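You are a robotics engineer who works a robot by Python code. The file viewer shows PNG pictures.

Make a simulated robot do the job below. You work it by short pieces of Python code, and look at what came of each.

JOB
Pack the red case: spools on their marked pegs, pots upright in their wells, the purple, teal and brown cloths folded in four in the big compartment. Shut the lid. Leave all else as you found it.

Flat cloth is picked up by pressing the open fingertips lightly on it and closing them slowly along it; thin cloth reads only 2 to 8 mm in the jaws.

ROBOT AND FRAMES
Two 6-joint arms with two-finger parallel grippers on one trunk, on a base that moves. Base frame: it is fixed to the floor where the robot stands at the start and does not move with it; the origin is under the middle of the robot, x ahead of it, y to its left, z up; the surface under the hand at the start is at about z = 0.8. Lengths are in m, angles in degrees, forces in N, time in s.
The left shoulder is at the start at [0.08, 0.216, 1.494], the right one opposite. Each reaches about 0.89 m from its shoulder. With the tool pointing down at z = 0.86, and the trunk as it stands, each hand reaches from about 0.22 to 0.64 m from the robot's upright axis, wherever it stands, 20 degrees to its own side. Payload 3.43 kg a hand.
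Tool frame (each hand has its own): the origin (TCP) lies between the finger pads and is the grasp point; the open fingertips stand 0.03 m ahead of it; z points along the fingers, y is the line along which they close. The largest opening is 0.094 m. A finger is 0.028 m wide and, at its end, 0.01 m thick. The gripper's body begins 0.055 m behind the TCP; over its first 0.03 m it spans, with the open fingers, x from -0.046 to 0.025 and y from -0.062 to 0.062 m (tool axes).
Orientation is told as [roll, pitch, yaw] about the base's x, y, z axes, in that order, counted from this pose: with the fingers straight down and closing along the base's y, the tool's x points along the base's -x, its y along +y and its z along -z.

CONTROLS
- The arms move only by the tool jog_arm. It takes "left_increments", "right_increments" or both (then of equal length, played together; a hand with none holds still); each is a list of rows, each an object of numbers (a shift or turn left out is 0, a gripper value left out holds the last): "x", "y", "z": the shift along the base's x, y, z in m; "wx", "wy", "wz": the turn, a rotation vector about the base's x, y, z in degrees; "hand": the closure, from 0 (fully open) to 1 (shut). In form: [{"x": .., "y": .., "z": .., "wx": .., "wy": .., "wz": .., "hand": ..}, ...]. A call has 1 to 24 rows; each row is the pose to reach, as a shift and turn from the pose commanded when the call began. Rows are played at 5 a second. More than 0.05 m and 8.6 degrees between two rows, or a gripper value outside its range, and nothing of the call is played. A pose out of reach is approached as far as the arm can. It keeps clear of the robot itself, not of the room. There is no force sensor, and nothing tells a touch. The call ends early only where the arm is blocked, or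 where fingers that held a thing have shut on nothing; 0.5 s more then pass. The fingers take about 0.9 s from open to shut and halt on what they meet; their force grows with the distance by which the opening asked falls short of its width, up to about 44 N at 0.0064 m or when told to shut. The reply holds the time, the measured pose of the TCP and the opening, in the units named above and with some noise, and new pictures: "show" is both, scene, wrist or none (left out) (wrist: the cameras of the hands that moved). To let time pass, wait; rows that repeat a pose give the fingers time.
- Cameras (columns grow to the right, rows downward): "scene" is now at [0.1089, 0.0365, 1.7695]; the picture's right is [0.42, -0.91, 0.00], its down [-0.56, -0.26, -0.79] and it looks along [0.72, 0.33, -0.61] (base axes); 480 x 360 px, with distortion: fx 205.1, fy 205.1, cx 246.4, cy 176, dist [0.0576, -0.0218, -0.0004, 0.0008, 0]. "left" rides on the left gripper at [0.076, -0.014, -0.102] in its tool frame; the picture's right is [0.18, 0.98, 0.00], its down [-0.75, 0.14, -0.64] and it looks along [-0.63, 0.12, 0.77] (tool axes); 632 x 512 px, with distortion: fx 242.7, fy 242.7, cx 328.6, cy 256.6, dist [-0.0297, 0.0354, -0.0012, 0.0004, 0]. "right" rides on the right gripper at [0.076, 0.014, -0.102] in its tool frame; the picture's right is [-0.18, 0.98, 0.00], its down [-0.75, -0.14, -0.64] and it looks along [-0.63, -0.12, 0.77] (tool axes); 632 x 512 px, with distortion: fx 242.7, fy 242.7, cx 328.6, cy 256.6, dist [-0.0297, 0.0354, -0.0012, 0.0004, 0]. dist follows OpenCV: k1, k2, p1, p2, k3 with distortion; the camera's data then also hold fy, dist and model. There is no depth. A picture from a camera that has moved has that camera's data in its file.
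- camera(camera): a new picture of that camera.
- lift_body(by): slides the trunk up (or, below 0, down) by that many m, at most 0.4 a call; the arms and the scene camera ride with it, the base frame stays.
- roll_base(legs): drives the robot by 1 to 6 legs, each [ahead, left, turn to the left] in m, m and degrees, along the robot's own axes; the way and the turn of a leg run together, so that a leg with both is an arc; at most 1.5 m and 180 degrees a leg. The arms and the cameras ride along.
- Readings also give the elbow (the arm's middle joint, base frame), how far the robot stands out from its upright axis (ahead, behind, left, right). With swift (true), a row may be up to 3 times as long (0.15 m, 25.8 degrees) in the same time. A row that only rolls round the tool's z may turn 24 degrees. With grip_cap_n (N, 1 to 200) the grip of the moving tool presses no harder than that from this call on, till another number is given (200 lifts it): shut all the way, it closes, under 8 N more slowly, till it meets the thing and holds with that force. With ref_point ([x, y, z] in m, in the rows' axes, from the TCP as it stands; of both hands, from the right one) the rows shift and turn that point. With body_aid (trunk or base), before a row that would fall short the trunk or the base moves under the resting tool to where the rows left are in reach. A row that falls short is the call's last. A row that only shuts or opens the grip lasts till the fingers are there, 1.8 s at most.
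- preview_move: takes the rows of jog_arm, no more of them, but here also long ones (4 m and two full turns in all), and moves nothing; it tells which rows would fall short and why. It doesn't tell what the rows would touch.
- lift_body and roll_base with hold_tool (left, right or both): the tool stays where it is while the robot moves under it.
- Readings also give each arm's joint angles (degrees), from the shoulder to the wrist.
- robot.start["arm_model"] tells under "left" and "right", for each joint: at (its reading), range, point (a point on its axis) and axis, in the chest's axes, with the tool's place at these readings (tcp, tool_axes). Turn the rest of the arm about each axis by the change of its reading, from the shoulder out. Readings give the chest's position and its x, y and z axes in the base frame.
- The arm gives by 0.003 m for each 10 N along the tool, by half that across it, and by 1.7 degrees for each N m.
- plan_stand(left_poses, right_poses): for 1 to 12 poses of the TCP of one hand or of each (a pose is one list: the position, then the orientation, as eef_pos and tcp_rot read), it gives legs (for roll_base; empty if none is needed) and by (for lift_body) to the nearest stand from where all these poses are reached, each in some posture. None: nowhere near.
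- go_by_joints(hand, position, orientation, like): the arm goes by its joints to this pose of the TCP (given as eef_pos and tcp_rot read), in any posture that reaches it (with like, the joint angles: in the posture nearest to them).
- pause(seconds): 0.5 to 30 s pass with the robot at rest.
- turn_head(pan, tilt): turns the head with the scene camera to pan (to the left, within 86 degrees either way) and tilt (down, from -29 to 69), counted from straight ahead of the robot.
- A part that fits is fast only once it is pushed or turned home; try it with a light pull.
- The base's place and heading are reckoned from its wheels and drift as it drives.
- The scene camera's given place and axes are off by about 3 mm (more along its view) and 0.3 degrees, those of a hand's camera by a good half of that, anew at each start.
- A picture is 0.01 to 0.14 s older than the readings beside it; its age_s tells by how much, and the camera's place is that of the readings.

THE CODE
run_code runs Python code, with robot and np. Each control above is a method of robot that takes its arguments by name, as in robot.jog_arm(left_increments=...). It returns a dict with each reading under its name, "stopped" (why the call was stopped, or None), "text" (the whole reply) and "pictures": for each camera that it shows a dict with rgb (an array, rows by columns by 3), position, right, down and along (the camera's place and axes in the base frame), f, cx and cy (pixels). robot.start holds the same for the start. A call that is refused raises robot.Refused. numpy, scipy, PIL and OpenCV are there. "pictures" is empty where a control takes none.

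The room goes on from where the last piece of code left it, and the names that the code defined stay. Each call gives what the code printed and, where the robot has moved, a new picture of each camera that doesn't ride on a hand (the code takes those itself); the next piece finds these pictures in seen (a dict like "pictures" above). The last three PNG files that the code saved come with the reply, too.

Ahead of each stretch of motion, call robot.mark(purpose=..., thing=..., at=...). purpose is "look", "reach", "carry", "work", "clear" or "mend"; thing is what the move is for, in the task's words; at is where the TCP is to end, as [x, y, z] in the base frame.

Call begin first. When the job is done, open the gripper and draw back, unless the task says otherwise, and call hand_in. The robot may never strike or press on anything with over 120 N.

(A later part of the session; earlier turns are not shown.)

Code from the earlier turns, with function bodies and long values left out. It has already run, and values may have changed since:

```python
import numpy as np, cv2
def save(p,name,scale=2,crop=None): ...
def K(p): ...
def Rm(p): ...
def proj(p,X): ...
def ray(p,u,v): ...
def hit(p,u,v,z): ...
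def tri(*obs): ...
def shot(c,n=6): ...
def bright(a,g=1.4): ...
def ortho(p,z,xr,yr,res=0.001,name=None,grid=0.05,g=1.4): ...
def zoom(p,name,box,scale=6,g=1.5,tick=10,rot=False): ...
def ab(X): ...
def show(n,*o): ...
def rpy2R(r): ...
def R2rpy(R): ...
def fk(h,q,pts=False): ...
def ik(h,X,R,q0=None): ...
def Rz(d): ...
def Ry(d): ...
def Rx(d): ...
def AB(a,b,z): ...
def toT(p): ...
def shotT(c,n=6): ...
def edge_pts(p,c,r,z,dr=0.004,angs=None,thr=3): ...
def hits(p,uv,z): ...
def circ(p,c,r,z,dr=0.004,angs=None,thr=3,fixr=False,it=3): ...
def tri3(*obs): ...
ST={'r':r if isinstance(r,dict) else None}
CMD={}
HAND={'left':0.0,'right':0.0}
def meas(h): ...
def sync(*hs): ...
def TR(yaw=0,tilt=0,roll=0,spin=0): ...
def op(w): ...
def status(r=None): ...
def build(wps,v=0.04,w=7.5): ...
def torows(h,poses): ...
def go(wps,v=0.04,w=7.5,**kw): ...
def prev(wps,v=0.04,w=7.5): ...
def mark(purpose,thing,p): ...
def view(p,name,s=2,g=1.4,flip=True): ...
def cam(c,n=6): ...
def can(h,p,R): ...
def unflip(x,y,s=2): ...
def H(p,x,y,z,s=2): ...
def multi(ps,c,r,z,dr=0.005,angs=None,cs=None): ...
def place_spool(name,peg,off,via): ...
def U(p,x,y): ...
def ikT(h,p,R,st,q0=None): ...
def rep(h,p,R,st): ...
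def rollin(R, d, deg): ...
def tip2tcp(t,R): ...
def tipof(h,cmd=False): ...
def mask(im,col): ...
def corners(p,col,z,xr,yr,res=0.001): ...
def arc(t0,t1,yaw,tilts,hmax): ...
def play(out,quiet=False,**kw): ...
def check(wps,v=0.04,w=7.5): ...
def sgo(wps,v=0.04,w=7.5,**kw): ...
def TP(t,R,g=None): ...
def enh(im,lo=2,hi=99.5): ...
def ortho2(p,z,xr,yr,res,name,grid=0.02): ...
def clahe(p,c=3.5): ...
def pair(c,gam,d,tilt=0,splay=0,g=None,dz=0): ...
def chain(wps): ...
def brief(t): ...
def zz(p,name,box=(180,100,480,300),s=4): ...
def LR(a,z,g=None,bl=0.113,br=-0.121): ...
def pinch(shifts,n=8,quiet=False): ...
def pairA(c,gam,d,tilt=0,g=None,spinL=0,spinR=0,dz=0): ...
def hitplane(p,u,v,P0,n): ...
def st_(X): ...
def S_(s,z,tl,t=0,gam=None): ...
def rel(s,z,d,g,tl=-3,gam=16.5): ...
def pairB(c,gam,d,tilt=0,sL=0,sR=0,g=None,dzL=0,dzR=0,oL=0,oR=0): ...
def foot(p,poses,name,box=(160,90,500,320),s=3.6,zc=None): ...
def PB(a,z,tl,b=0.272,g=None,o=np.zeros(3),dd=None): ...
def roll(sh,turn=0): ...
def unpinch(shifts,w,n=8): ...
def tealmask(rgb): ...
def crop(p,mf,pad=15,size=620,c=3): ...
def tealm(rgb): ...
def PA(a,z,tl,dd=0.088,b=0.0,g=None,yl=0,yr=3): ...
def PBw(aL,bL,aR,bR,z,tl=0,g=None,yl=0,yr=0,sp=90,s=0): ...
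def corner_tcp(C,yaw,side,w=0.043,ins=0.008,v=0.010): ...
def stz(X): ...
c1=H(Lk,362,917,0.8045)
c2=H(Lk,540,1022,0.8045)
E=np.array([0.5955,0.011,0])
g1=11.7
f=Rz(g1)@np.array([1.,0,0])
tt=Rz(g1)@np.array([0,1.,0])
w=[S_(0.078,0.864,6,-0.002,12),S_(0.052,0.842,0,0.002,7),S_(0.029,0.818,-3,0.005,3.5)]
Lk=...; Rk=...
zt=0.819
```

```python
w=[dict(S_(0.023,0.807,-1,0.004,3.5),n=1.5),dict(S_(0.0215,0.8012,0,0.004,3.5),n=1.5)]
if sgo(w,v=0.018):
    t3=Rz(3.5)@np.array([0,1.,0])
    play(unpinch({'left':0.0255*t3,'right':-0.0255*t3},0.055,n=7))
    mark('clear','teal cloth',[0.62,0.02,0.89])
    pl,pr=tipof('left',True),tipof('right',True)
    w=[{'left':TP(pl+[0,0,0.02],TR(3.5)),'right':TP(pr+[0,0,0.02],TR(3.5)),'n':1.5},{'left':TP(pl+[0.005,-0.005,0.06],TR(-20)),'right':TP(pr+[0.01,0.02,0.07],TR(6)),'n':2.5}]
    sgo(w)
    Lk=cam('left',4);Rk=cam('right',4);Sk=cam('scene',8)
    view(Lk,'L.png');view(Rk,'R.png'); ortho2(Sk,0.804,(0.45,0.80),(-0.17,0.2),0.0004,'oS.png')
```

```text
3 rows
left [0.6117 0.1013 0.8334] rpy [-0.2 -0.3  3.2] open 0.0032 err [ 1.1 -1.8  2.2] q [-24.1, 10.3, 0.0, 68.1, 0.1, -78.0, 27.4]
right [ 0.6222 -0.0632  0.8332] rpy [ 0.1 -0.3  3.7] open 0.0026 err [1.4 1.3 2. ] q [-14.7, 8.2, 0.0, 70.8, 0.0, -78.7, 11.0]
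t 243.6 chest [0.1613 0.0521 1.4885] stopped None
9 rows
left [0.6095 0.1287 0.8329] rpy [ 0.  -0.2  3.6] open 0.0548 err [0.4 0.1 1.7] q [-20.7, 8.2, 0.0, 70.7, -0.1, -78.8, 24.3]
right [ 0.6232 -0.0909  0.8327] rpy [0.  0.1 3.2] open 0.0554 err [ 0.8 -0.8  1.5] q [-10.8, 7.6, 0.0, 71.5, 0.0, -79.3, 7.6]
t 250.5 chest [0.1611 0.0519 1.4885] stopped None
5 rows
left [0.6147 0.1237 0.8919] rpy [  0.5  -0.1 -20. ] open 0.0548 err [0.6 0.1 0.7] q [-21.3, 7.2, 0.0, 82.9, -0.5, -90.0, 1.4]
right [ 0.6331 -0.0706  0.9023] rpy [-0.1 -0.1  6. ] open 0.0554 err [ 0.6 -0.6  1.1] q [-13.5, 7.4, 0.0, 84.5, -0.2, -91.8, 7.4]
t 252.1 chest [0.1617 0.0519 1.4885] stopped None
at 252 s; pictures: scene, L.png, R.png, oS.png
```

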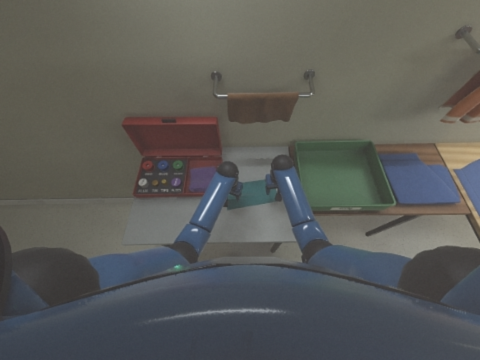

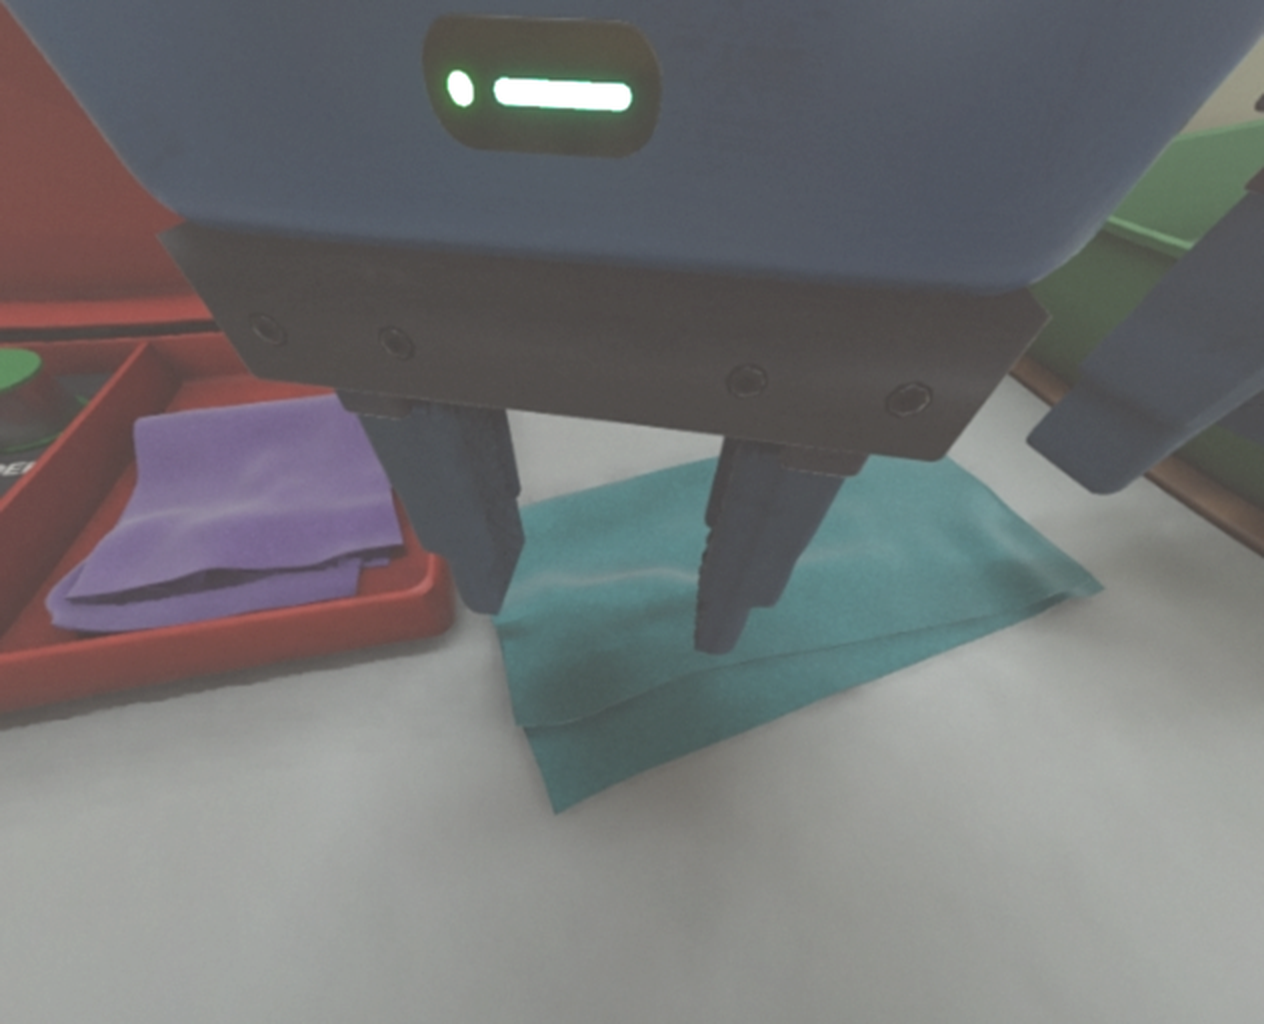

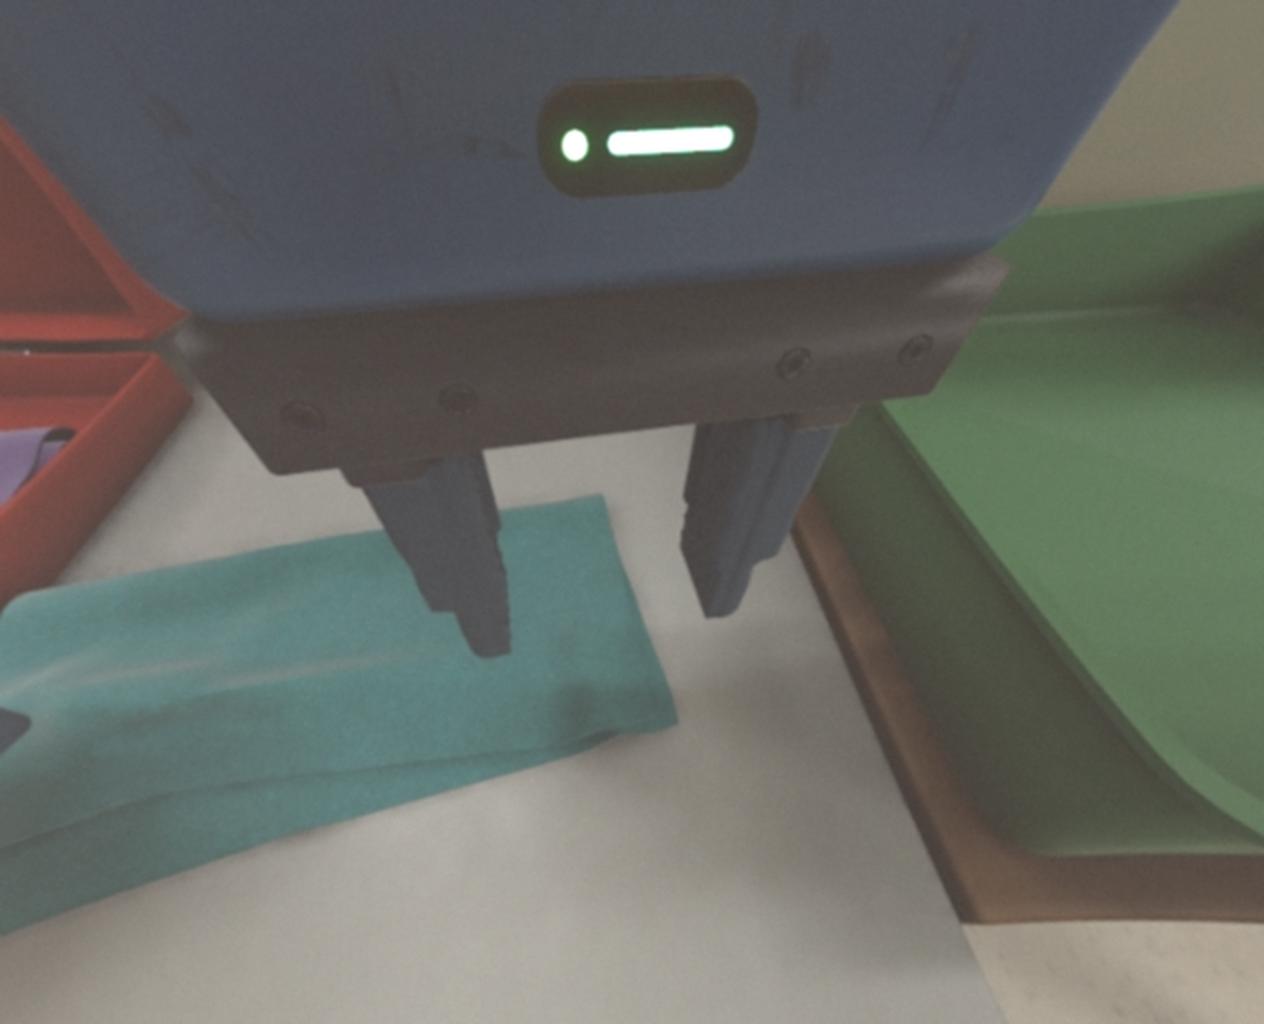

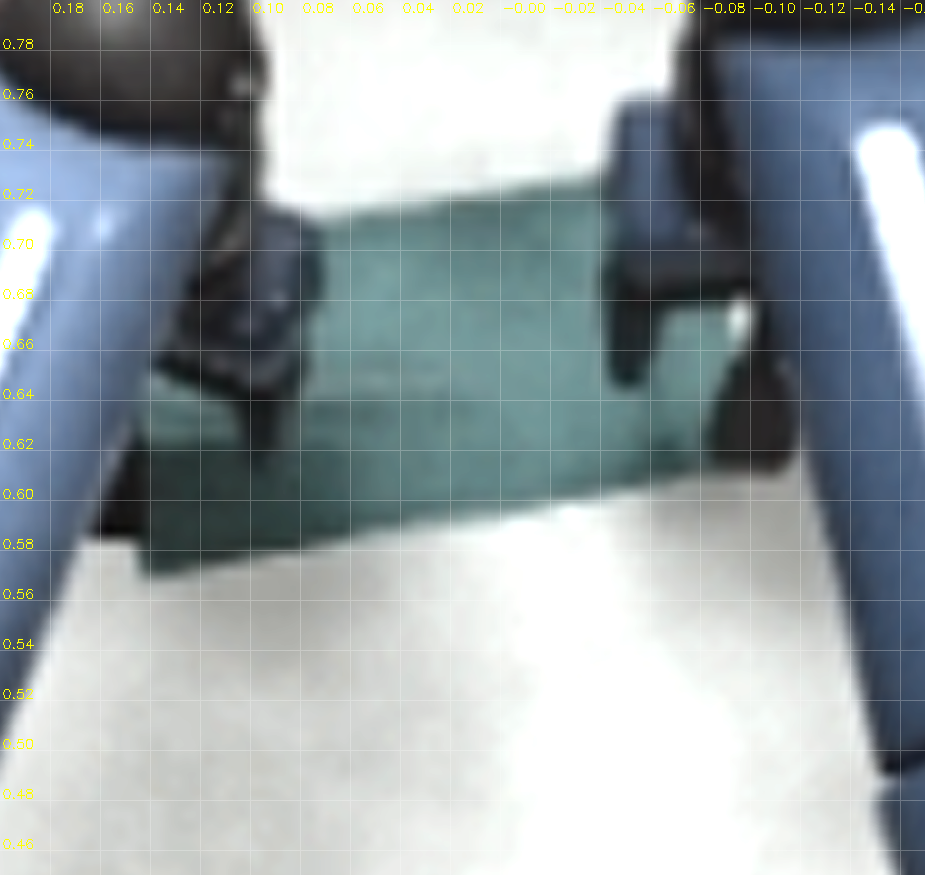

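```python
print('LL',stz(H(Lk,556,814,0.8045)),'TL',stz(H(Lk,516,726,0.806)),'ridge',stz(H(Lk,560,580,0.815)),stz(H(Lk,660,573,0.812)),'fold',stz(H(Lk,530,506,0.81)),stz(H(Lk,710,457,0.81)))
print('R: corner',stz(H(Rk,679,724,0.804)),stz(H(Rk,603,494,0.807)),'fold L end',stz(H(Rk,12,598,0.812)),'ridge',stz(H(Rk,60,678,0.815)),'top edge',stz(H(Rk,170,793,0.806)),stz(H(Rk,420,762,0.805)))
print(tri(U(Lk,560,580),U(Rk,30,686)),tri(U(Lk,660,573),U(Rk,200,664)))
ortho2(Lk,0.807,(0.54,0.74),(-0.02,0.2),0.0002,'oL.png')
```

```text
LL [-0.      0.1407  0.8045] TL [0.0317 0.1461 0.806 ] ridge [0.0803 0.1128 0.815 ] [0.0695 0.0702 0.812 ] fold [0.1301 0.1132 0.81  ] [0.1282 0.0123 0.81  ]
R: corner [-0.008  -0.1106  0.804 ] [ 0.1149 -0.1149  0.807 ] fold L end [0.1243 0.1512 0.812 ] ridge [0.075  0.1157 0.815 ] top edge [0.022  0.0722 0.806 ] [ 0.0064 -0.012   0.805 ]
(array([0.6413, 0.1373, 0.8259]), [0.0025972545752922455, 0.0025972545752920564]) (array([0.6481, 0.0939, 0.8122]), [0.0009724322655024367, 0.0009724322655023254])
at 252 s; pictures: oL.png
```

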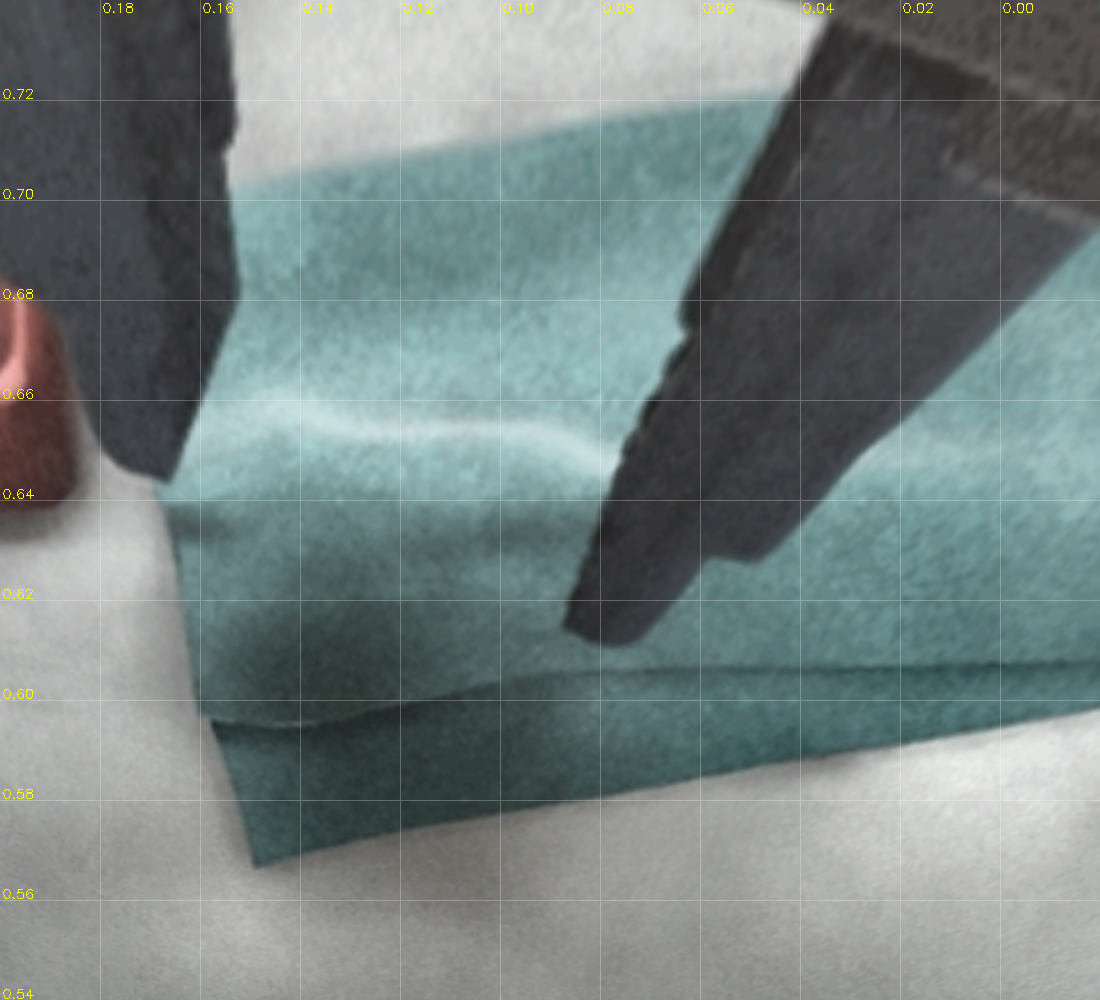

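```python
def Q(s,t,z): return E+s*f+t*tt+[0,0,z]
RL=TR(g1-90); t0=0.121
mark('work','teal cloth: smooth its top corner',Q(0.055,t0,0.832))
w=[{'left':TP(Q(0.073,t0,0.835),RL,op(0.055))},{'left':TP(Q(0.0735,t0,0.810),RL,op(0.055)),'n':1.6},{'left':TP(Q(0.073,t0,0.8014),RL,op(0.056)),'n':1.6},
   {'left':TP(Q(0.0715,t0,0.8012),RL,op(0.063)),'n':1.2},{'left':TP(Q(0.056,t0,0.8014),RL,op(0.091)),'n':4.5},{'left':TP(Q(0.0555,t0,0.82),RL,op(0.091)),'n':1.5},
   {'left':TP(Q(0.085,0.085,0.875),TR(g1-112),op(0.07))}]
if sgo(w,w=8.3):
    Lk=cam('left',4);Rk=cam('right',4)
    view(Lk,'L.png');view(Rk,'R.png')
```

```text
21 rows
left [0.6625 0.1113 0.9055] rpy [   0.3    0.2 -100.5] open 0.0696 err [ 1.  -0.2  0.5] q [-20.5, 15.1, 0.0, 74.8, -0.2, -89.6, -80.1]
right [ 0.6333 -0.0708  0.902 ] rpy [-0.1 -0.1  6. ] open 0.0554 err [ 0.9 -0.8  0.8] q [-13.4, 7.4, 0.0, 84.4, -0.2, -91.8, 7.4]
t 256.8 chest [0.1619 0.0518 1.4885] stopped None
at 257 s; pictures: scene, L.png, R.png
```

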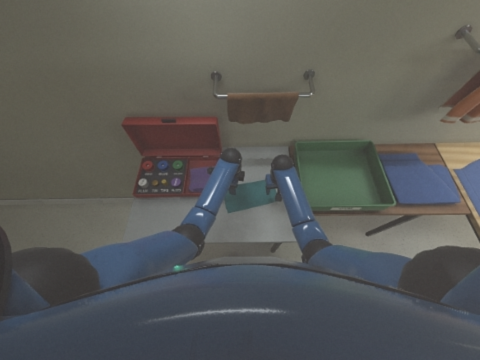

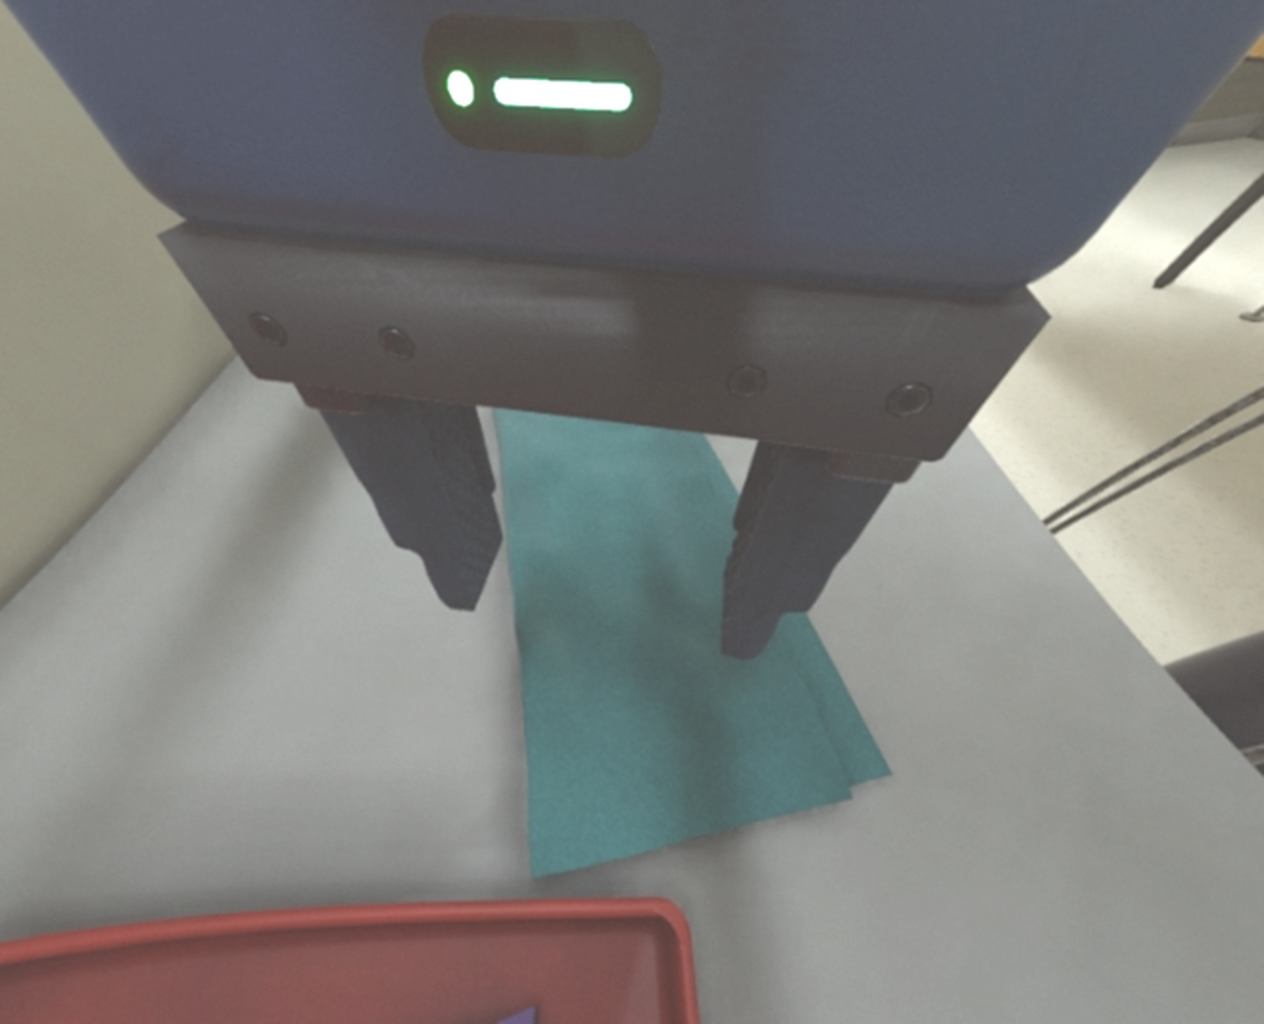

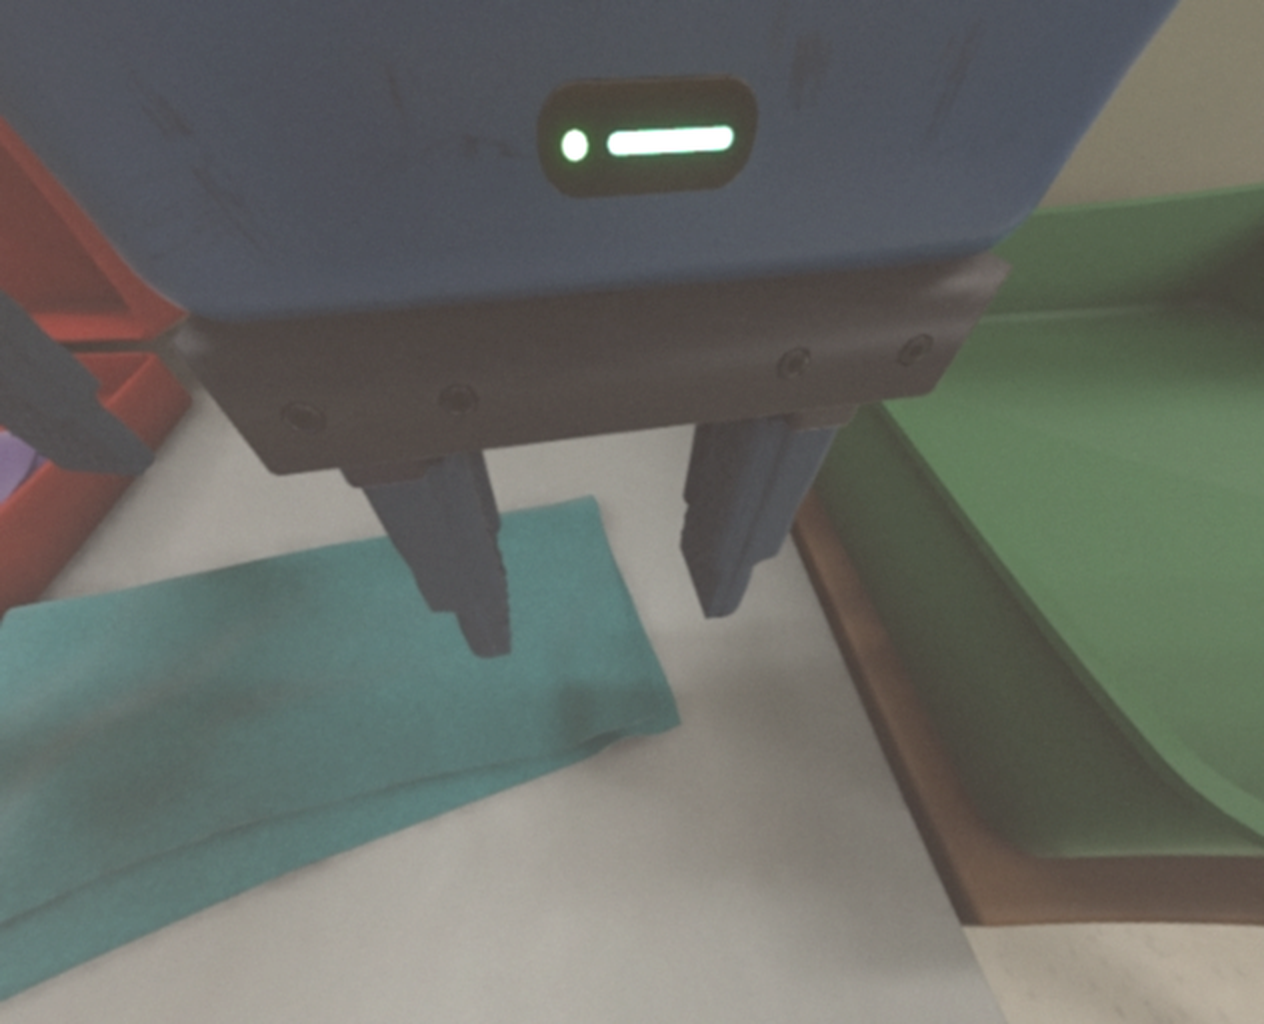

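```python
P_LL=H(Lk,891,772,0.8045);P_TL=H(Lk,852,797,0.8055);P_FL=H(Lk,533,877,0.8065);P_NR=H(Rk,680,722,0.8035);P_FR=H(Rk,595,497,0.806)
print(P_LL,P_TL,P_FL,P_NR,P_FR,H(Rk,8,610,0.806))
print('len near',np.linalg.norm((P_LL-P_NR)[:2]),'far',np.linalg.norm((P_FL-P_FR)[:2]),'wL',np.linalg.norm((P_LL-P_FL)[:2]),np.linalg.norm((P_TL-P_FL)[:2]),'wR',np.linalg.norm((P_NR-P_FR)[:2]))
Mn=((P_LL+P_TL*1)/2+P_NR)/2; Mf=(P_FL+P_FR)/2; print(Mn,Mf,np.degrees(np.arctan2(*(Mf-Mn)[[1,0]])))
print('fold edge',[H(Lk,*q,0.807) for q in [(523,690),(512,580),(497,420)]],[H(Rk,*q,0.806) for q in [(200,570),(385,538)]])
print('top edge',[H(Rk,*q,0.8035) for q in [(120,868),(260,822),(400,785)]],'low edge',[H(Rk,*q,0.803) for q in [(150,932),(300,866),(450,808)]])
```

```text
[0.5558 0.1475 0.8045] [0.5735 0.1559 0.8055] [0.6872 0.1792 0.8065] [ 0.6112 -0.0997  0.8035] [ 0.7304 -0.0739  0.806 ] [0.6847 0.189  0.806 ]
len near 0.2532711095764048 far 0.25672779964649944 wL 0.13521437987253873 0.11608933403122015 wR 0.12202329701105734
[0.5879 0.026  0.8042] [0.7088 0.0526 0.8063] 12.416623454891434
fold edge [array([0.6973, 0.1177, 0.807 ]), array([0.7083, 0.0649, 0.807 ]), array([ 0.7329, -0.0541,  0.807 ])] [array([0.6988, 0.1198, 0.806 ]), array([0.7111, 0.0349, 0.806 ])]
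top edge [array([0.5835, 0.0915, 0.8035]), array([0.5907, 0.053 , 0.8035]), array([0.5976, 0.0068, 0.8035])] low edge [array([0.5666, 0.0736, 0.803 ]), array([0.5768, 0.0352, 0.803 ]), array([ 0.5888, -0.0122,  0.803 ])]
at 257 s; pictures: none, as the robot has not moved
```

```python
gam=12.4-90; fs=Rz(12.4)@np.array([1.,0,0]); cM=Mn+0.0615*fs; cM[2]=0.8003; d=0.0455
def PM(dz,sL,sR,g=None,lift=0): return pairB(cM+[0,0,dz+lift],gam,d,0,sL,sR,g,dzL=0.014*np.sin(np.radians(sL)),dzR=0.014*np.sin(np.radians(sR)))
for lift in [0.03,0.05,0.07]:
  for sL,sR in [(10,2),(7,6),(9,6)]:
    w1={'left':TP(cM+d*fs+[0,0.02,0.07+lift],TR(gam,0,-sL,-55)),'right':TP(cM-d*fs+[0,-0.05,0.07+lift],TR(gam,0,sR,90))}
    ws=[w1,PM(0.05,sL,sR,lift=lift),PM(0,sL,sR,lift=lift),pairB([0.645,0.045,0.87+lift],gam+8,d,3,sL,sR),pairB([0.63,0.06,0.93+lift],-50,d,10,sL,sR),pairB([0.63,0.07,0.97+lift],-25,d,18,7,6),pairB([0.66,0.08,0.985+lift],0,d,25,6,6)]
    print(lift,sL,sR,chain(ws)[:300])
```

```text
0.03 10 2 every row is in reach
0.03 7 6 every row is in reach
0.03 9 6 every row is in reach
0.05 10 2 every row is in reach
0.05 7 6 every row is in reach
0.05 9 6 every row is in reach
0.07 10 2 every row is in reach
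0.07 7 6 every row is in reach
0.07 9 6 every row is in reach
at 257 s; pictures: scene
```

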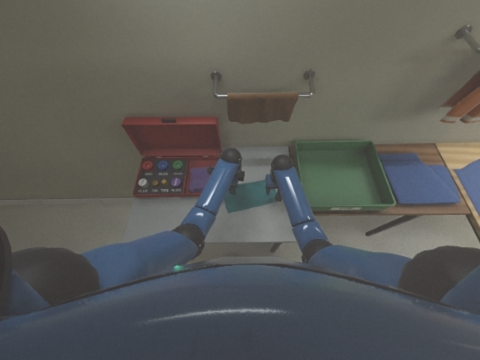

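```python
cM=Mn+0.062*fs; cM[2]=0.8003; d=0.0432; sL,sR=10,4
mark('reach','teal cloth: its middle line',cM+[0,0,0.03])
g44=op(0.044)
w1={'left':TP(cM+d*fs+[0,0.025,0.085],TR(gam,0,-5,-55),op(0.055)),'right':TP(cM-d*fs+[0.005,-0.055,0.08],TR(gam,0,2,88),op(0.05))}
w=[w1,PM(0.075,sL,sR,g44)]
if check(w+[PM(0.035,sL,sR,g44)],w=8.3) and go(w,w=8.3):
    ST['r']=robot.lift_body(by=-0.04); sync(); status()
    Lk=cam('left',4);Rk=cam('right',4); P_=PM(0,sL,sR)
    foot(Lk,[(P_['left'][0],P_['left'][1],0.044)],'f1.png',box=(60,60,600,320),s=2.4,zc=0.806)
    foot(Rk,[(P_['right'][0],P_['right'][1],0.044)],'f2.png',box=(60,60,600,320),s=2.4,zc=0.804)
```

```text
9 rows
left [0.6968 0.05   0.9079] rpy [   0.   -10.1 -167.7] open 0.0438 err [1.1 0.3 0.6] q [-23.2, 32.9, 0.0, 46.6, 5.8, -87.7, -145.2]
right [0.6055 0.029  0.9074] rpy [-0.4 -4.  12.3] open 0.0435 err [ 1.3 -0.6  1.2] q [-28.6, 6.8, 0.0, 86.1, -1.5, -89.2, 16.3]
t 259.1 chest [0.1616 0.0521 1.4885] stopped None
left [0.6964 0.0501 0.8681] rpy [   0.   -10.  -167.7] open 0.0438 err [0. 0. 0.] q [-23.2, 32.7, 0.0, 46.9, 5.8, -87.8, -145.1]
right [0.6053 0.0288 0.8674] rpy [-0.4 -4.  12.3] open 0.0435 err [0. 0. 0.] q [-28.6, 6.8, 0.0, 86.2, -1.5, -89.2, 16.3]
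t 260.2 chest [0.1613 0.0521 1.4481] stopped None
at 260 s; pictures: scene, f1.png, f2.png
```

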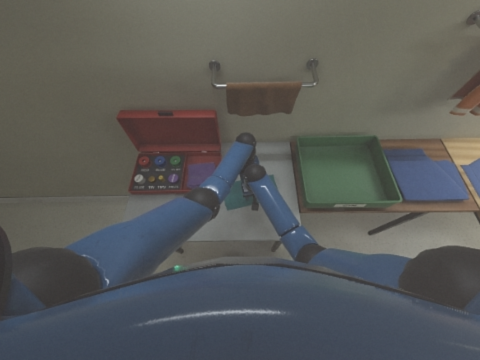

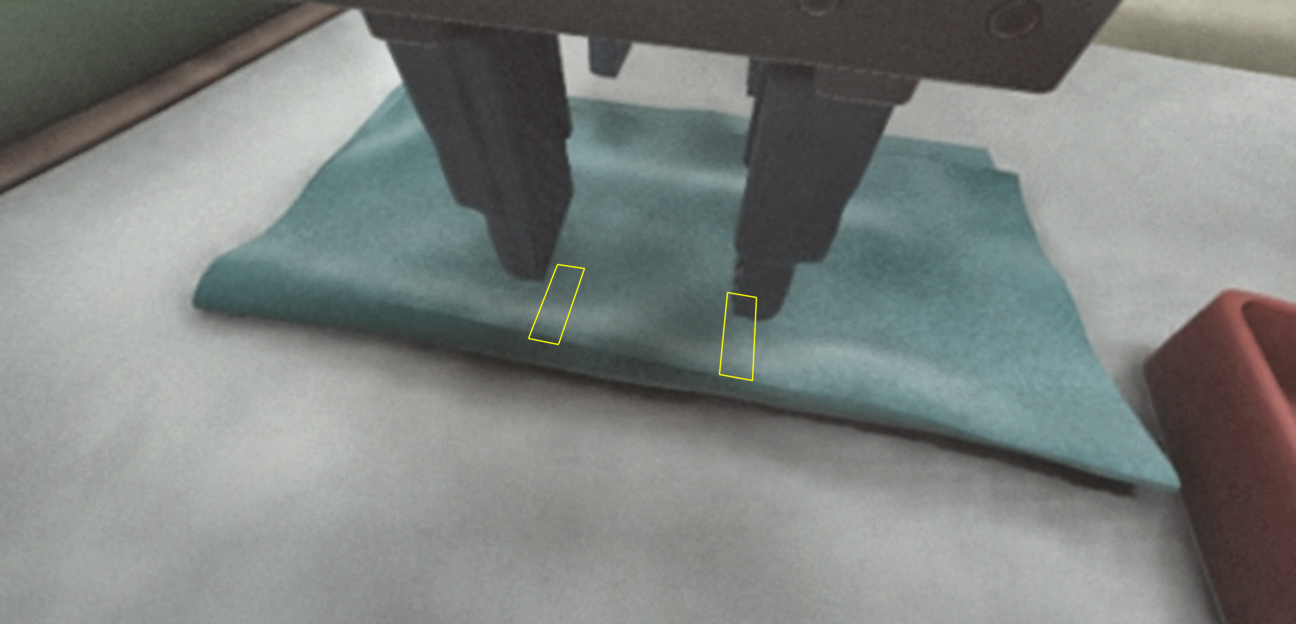

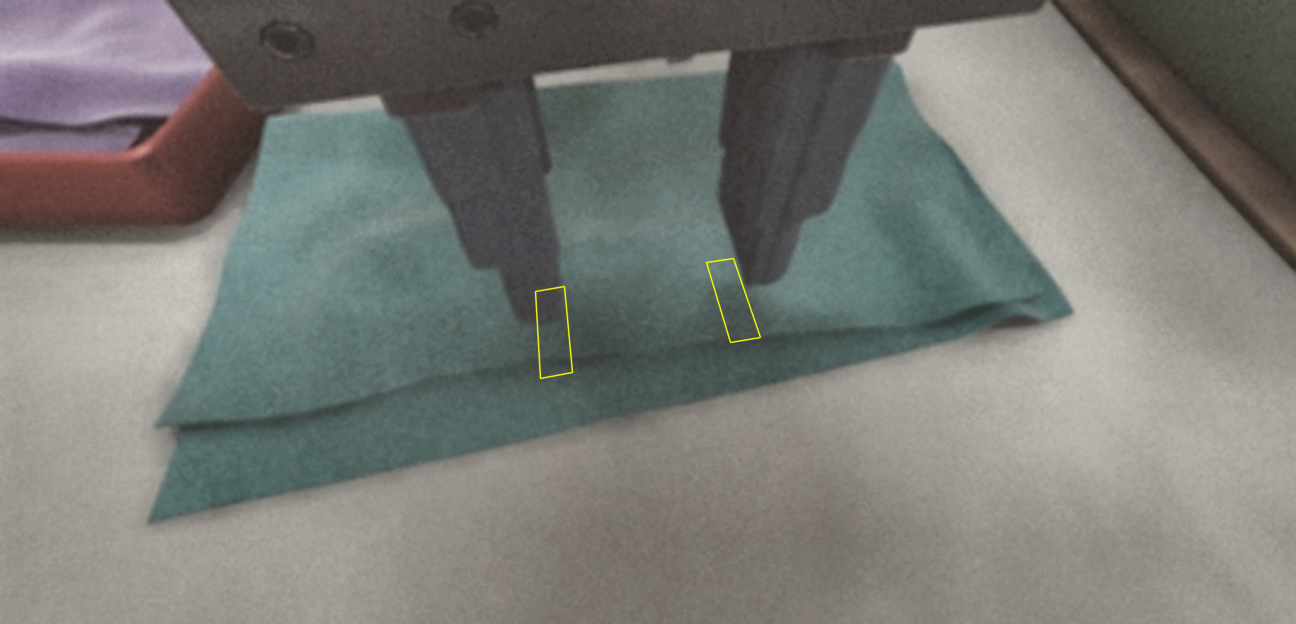

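```python
ts=Rz(12.4)@np.array([0,1.,0])
def FP(p,x,y,z,box=(60,60,600,320),s=2.4): return hit(p,box[2]-x/s-0.5,box[3]-y/s-0.5,z)
rel=lambda X:np.array([(X-cM)@fs,(X-cM)@ts]).round(4)
a1,a2,a3=[rel(FP(Rk,*q)) for q in [(148,522,0.803),(157,428,0.806),(1073,313,0.803)]]
b1,b2=[rel(FP(Lk,*q)) for q in [(1180,488,0.811),(194,304,0.807)]]
print(a1,a2,a3,b1,b2,'near mid',((a1[1]+a2[1])/2+a3[1])/2,'far mid',(b1[1]+b2[1])/2)
```

```text
[-0.0728  0.1256] [-0.0518  0.1304] [-0.0669 -0.1279] [0.0657 0.1306] [ 0.0659 -0.1314] near mid 4.999999999999449e-05 far mid -0.0003999999999999976
at 260 s; pictures: none, as the robot has not moved
```

```python
cM=cM+0.0045*fs
def pinch2(shifts,n=7):
    out={}
    for h,s in shifts.items():
        p,R=CMD[h]; g0=HAND[h]; s=np.array(s,float)
        out[h]=[(p+s*(i+1)/(n+1),R,g0+(1-g0)*min(1,(i+1)/n)) for i in range(n+1)]
    return play(out)
w=[dict(PM(0.008,sL,sR),n=2),dict(PM(0,sL,sR),n=1.6)]
if sgo(w):
    pinch2({'left':-0.015*fs,'right':-0.015*fs})
    Lk=cam('left',4);Rk=cam('right',4)
    foot(Lk,[],'f1.png',box=(60,60,600,320),s=2.4,zc=0.806); foot(Rk,[],'f2.png',box=(60,60,600,320),s=2.4,zc=0.804)
```

```text
4 rows
left [0.7004 0.0503 0.8342] rpy [   0.1  -10.  -167.7] open 0.0435 err [ 0.3 -0.4  1.9] q [-23.0, 39.1, 0.0, 28.7, 6.0, -76.0, -146.6]
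right [0.6084 0.0304 0.8328] rpy [ 0.  -4.2 12.3] open 0.0435 err [-0.2 -0.1  1.6] q [-28.4, 8.0, 0.0, 78.2, -1.2, -82.3, 16.2]
t 261.5 chest [0.1601 0.052  1.4483] stopped None
8 rows
left [0.686  0.0467 0.8356] rpy [   0.6  -10.  -167.5] open 0.0032 err [ 0.5 -0.8  3.3] q [-23.8, 33.8, 0.0, 38.7, 6.5, -80.3, -145.2]
right [0.5942 0.0277 0.833 ] rpy [ 0.2 -4.2 12.3] open 0.0032 err [0.3 0.4 1.8] q [-28.9, 5.7, 0.0, 81.3, -1.0, -82.9, 16.7]
t 263.6 chest [0.16   0.0524 1.4482] stopped None
at 264 s; pictures: scene, f1.png, f2.png
```

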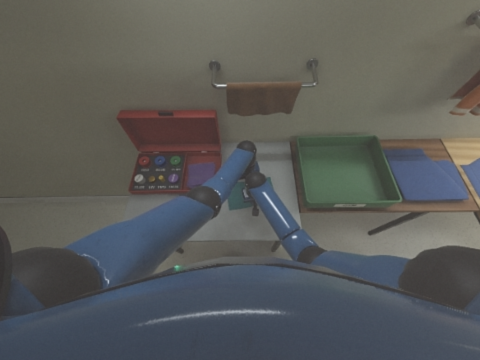

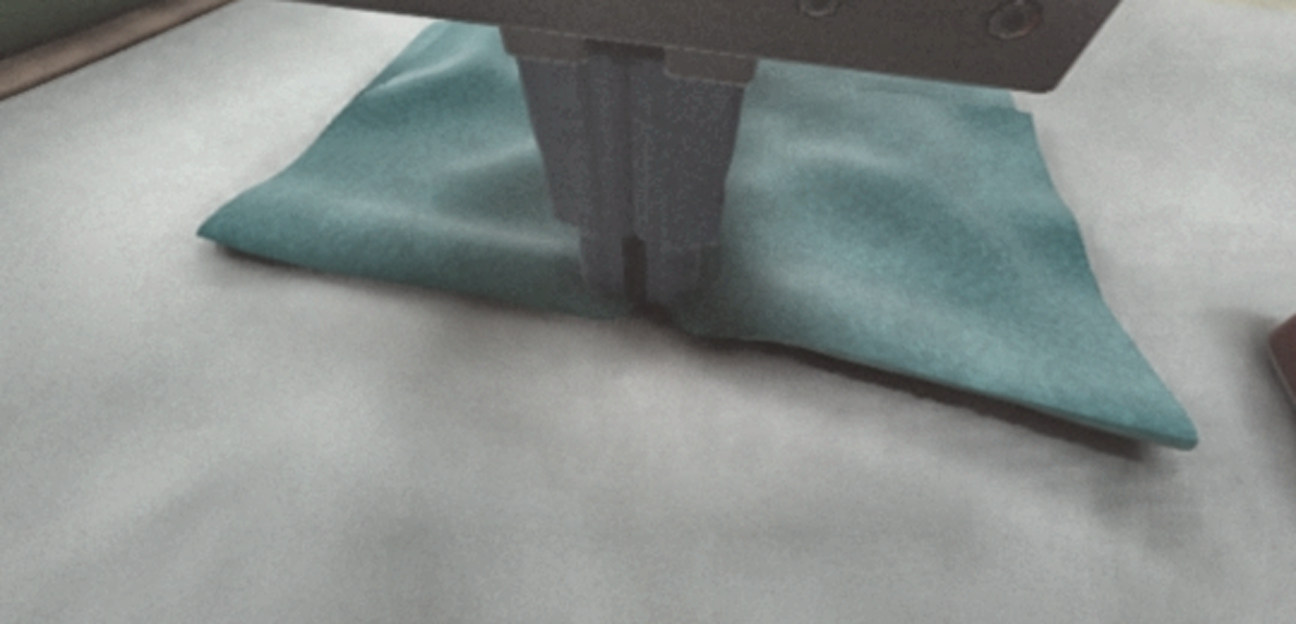

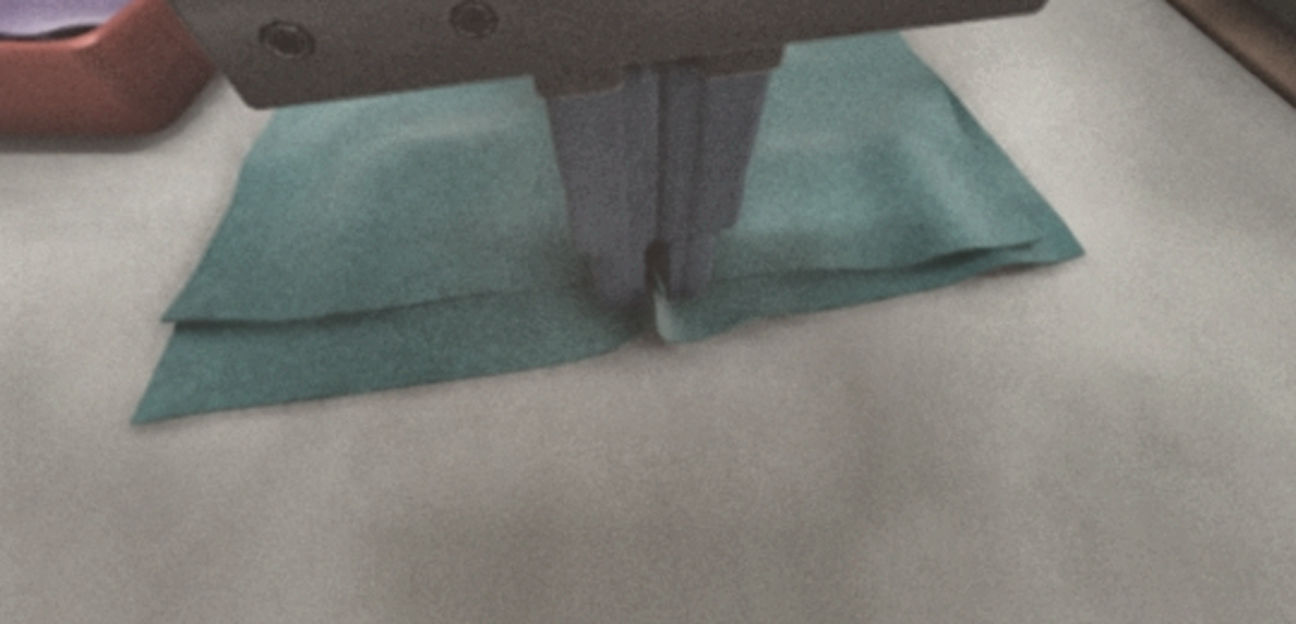

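```python
cM2=cM-0.015*fs; rel=lambda X:np.array([(X-cM2)@fs,(X-cM2)@ts]).round(4)
print([rel(FP(Rk,*q)) for q in [(131,425,0.803),(163,320,0.807),(1085,253,0.803)]],[rel(FP(Lk,*q)) for q in [(1197,445,0.814),(197,235,0.809)]])
mark('work','teal cloth: second fold',[0.66,0.08,1.01])
w=[pairB(cM2+[0,0,0.035],gam+1,d,0,sL,sR,dzL=0.0015),pairB([0.633,0.045,0.89],gam+12,d,3,sL,sR),pairB([0.632,0.055,0.94],-48,d,10,9,5),pairB([0.64,0.065,0.972],-24,d,18,8,6),pairB([0.67,0.075,0.985],0,d,25,7,7)]
if sgo(w,v=0.035):
    Lk=cam('left',4);Rk=cam('right',4);Sk=cam('scene',4)
    view(Lk,'L.png');view(Rk,'R.png')
```

```text
[array([-0.0652,  0.1153]), array([-0.0431,  0.1155]), array([-0.0667, -0.1094])] [array([0.0754, 0.1066]), array([ 0.0652, -0.1151])]
12 rows
left [0.6571 0.1216 1.0116] rpy [ 25.4  -6.6 -92.8] open 0.0023 err [-0.3 -0.2 -0.4] q [-20.1, 1.9, 0.0, 114.5, -1.6, -90.3, -71.5]
right [0.6579 0.0283 1.0122] rpy [-25.1  -6.5  93. ] open 0.0035 err [0.4 0.1 0.2] q [-26.7, 5.1, 0.0, 111.0, -4.4, -90.6, -65.9]
t 266.4 chest [0.1613 0.0518 1.4481] stopped None
at 267 s; pictures: scene, L.png, R.png
```

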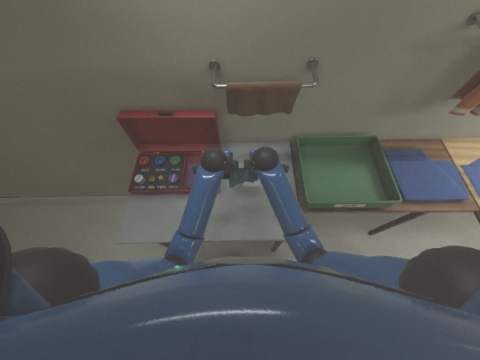

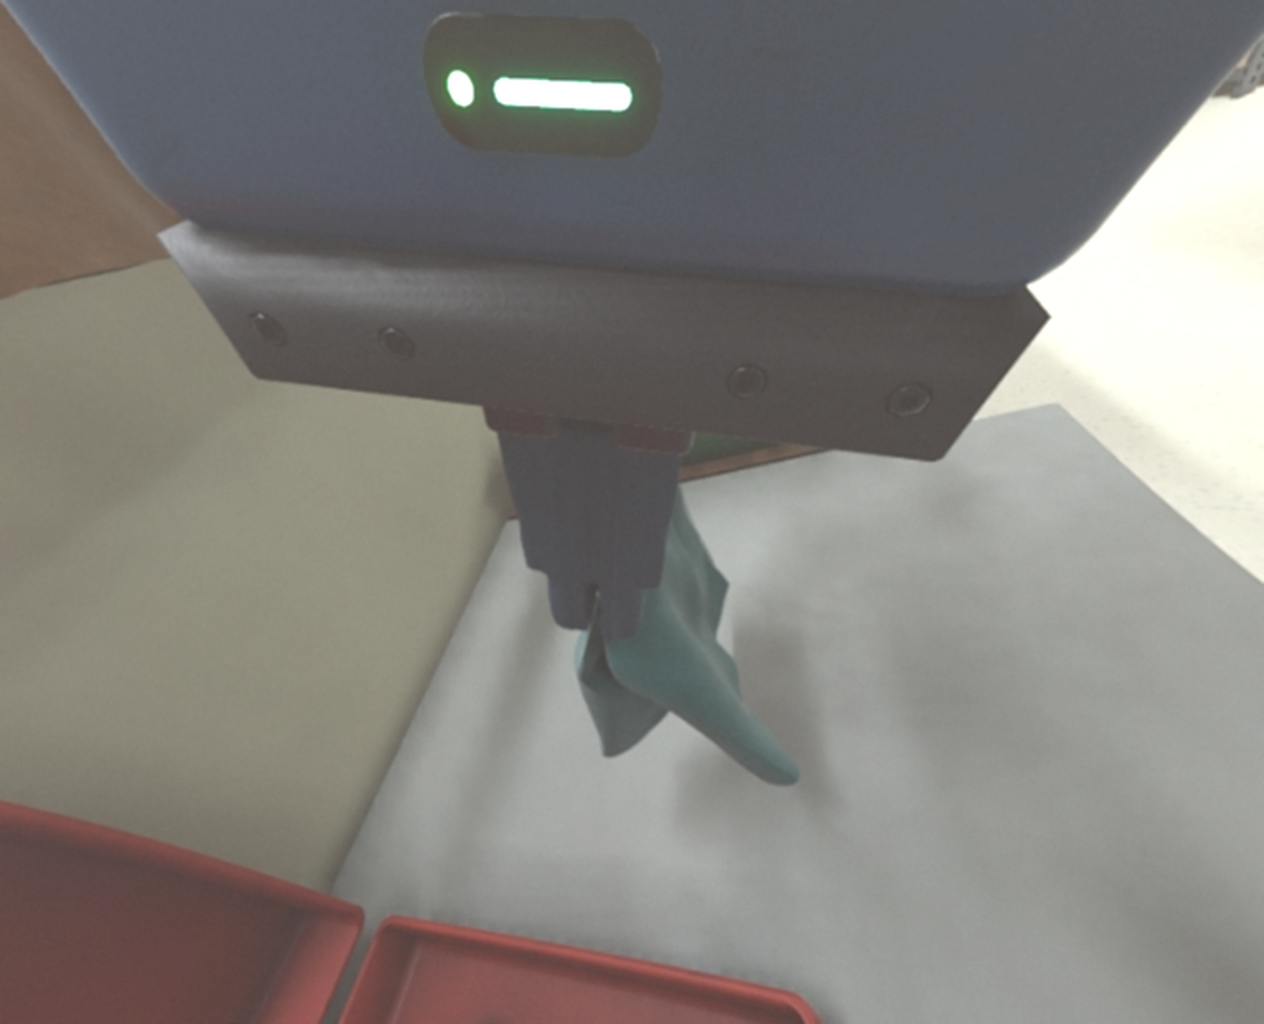

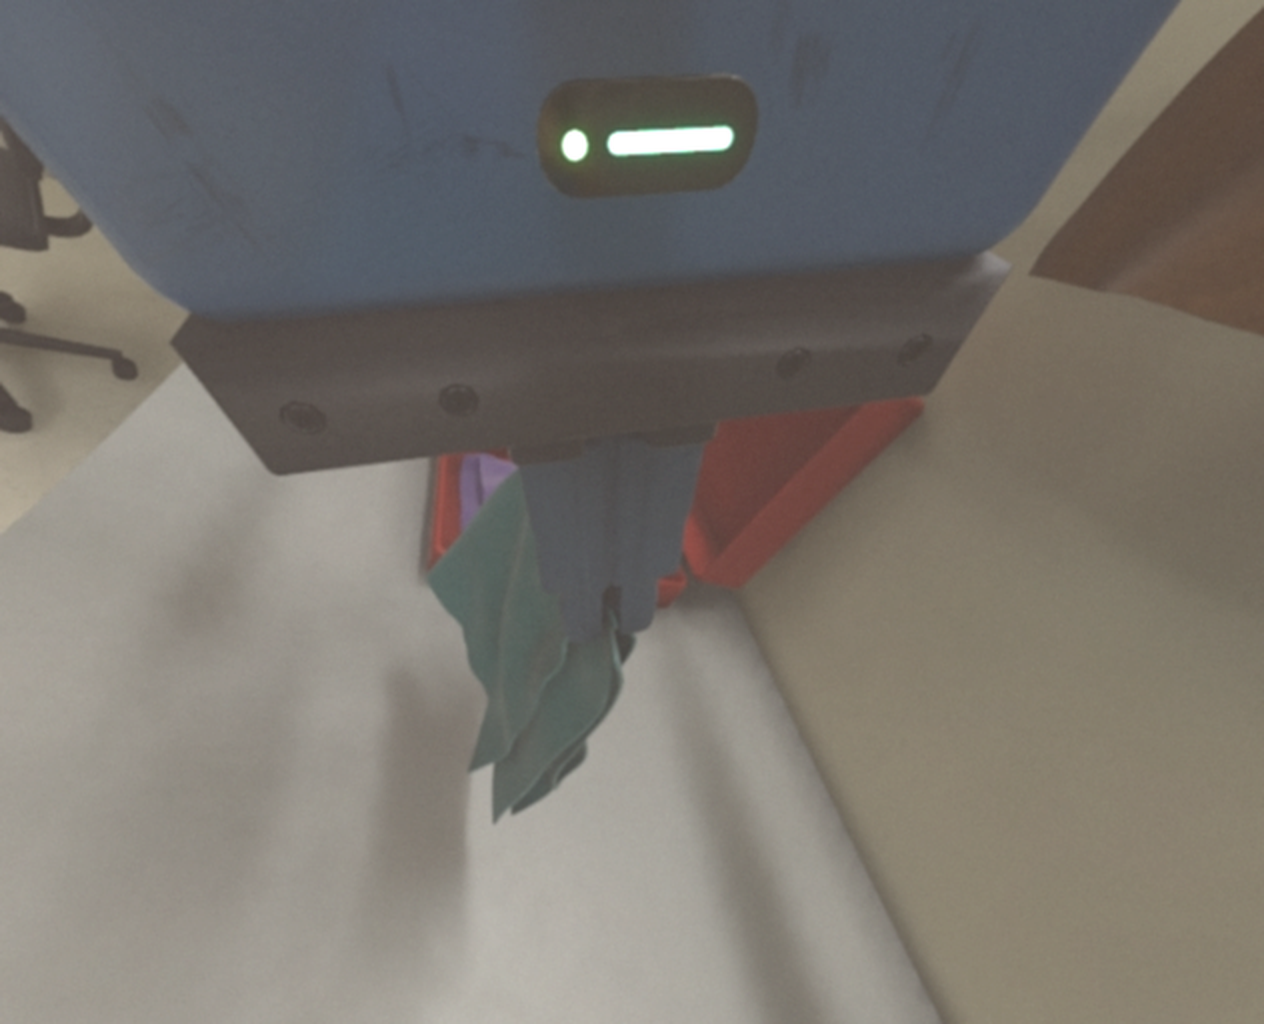

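```python
Lk=cam('left',4);Rk=cam('right',4);Sk=cam('scene',8)
print(tipof('left'),tipof('right'))
print('near-left',tri(U(Lk,795,780),U(Rk,428,577)))
print('near-right top',tri(U(Lk,728,585),U(Rk,469,771)))
for nm,p,q in [('far-left',Lk,(610,756)),('near-right low',Rk,(495,823)),('far-right',Rk,(513,813))]:
    P0=tipof('left' if p is Lk else 'right')
    for b in ([0.125,0.135,0.145] if p is Lk else [0.0,0.01,0.02]): print(nm,hitplane(*U(p,*q),np.array([0,b,0]),np.array([0,1.,0])))
foot(Lk,[],'f1.png',box=(210,90,380,290),s=5); foot(Rk,[],'f2.png',box=(280,80,450,300),s=5); zoom(clahe(Sk,2),'Sz.png',(205,140,285,200),12,1.2,10)
```

```text
[0.6698 0.1179 0.9847] [0.6704 0.032  0.9852]
near-left (array([0.6316, 0.128 , 0.8693]), [0.0021153930006915754, 0.002115393000691731])
near-right top (array([0.6574, 0.0242, 0.8699]), [0.003509019777938267, 0.0035090197779385213])
far-left [0.7119 0.125  0.8806]
far-left [0.6993 0.135  0.9051]
far-left [0.6868 0.145  0.9295]
near-right low [0.6613 0.     0.8823]
near-right low [0.6706 0.01   0.848 ]
near-right low [0.6799 0.02   0.8137]
far-right [0.6655 0.     0.8918]
far-right [0.6755 0.01   0.8592]
far-right [0.6855 0.02   0.8265]
at 268 s; pictures: f1.png, f2.png, Sz.png
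```

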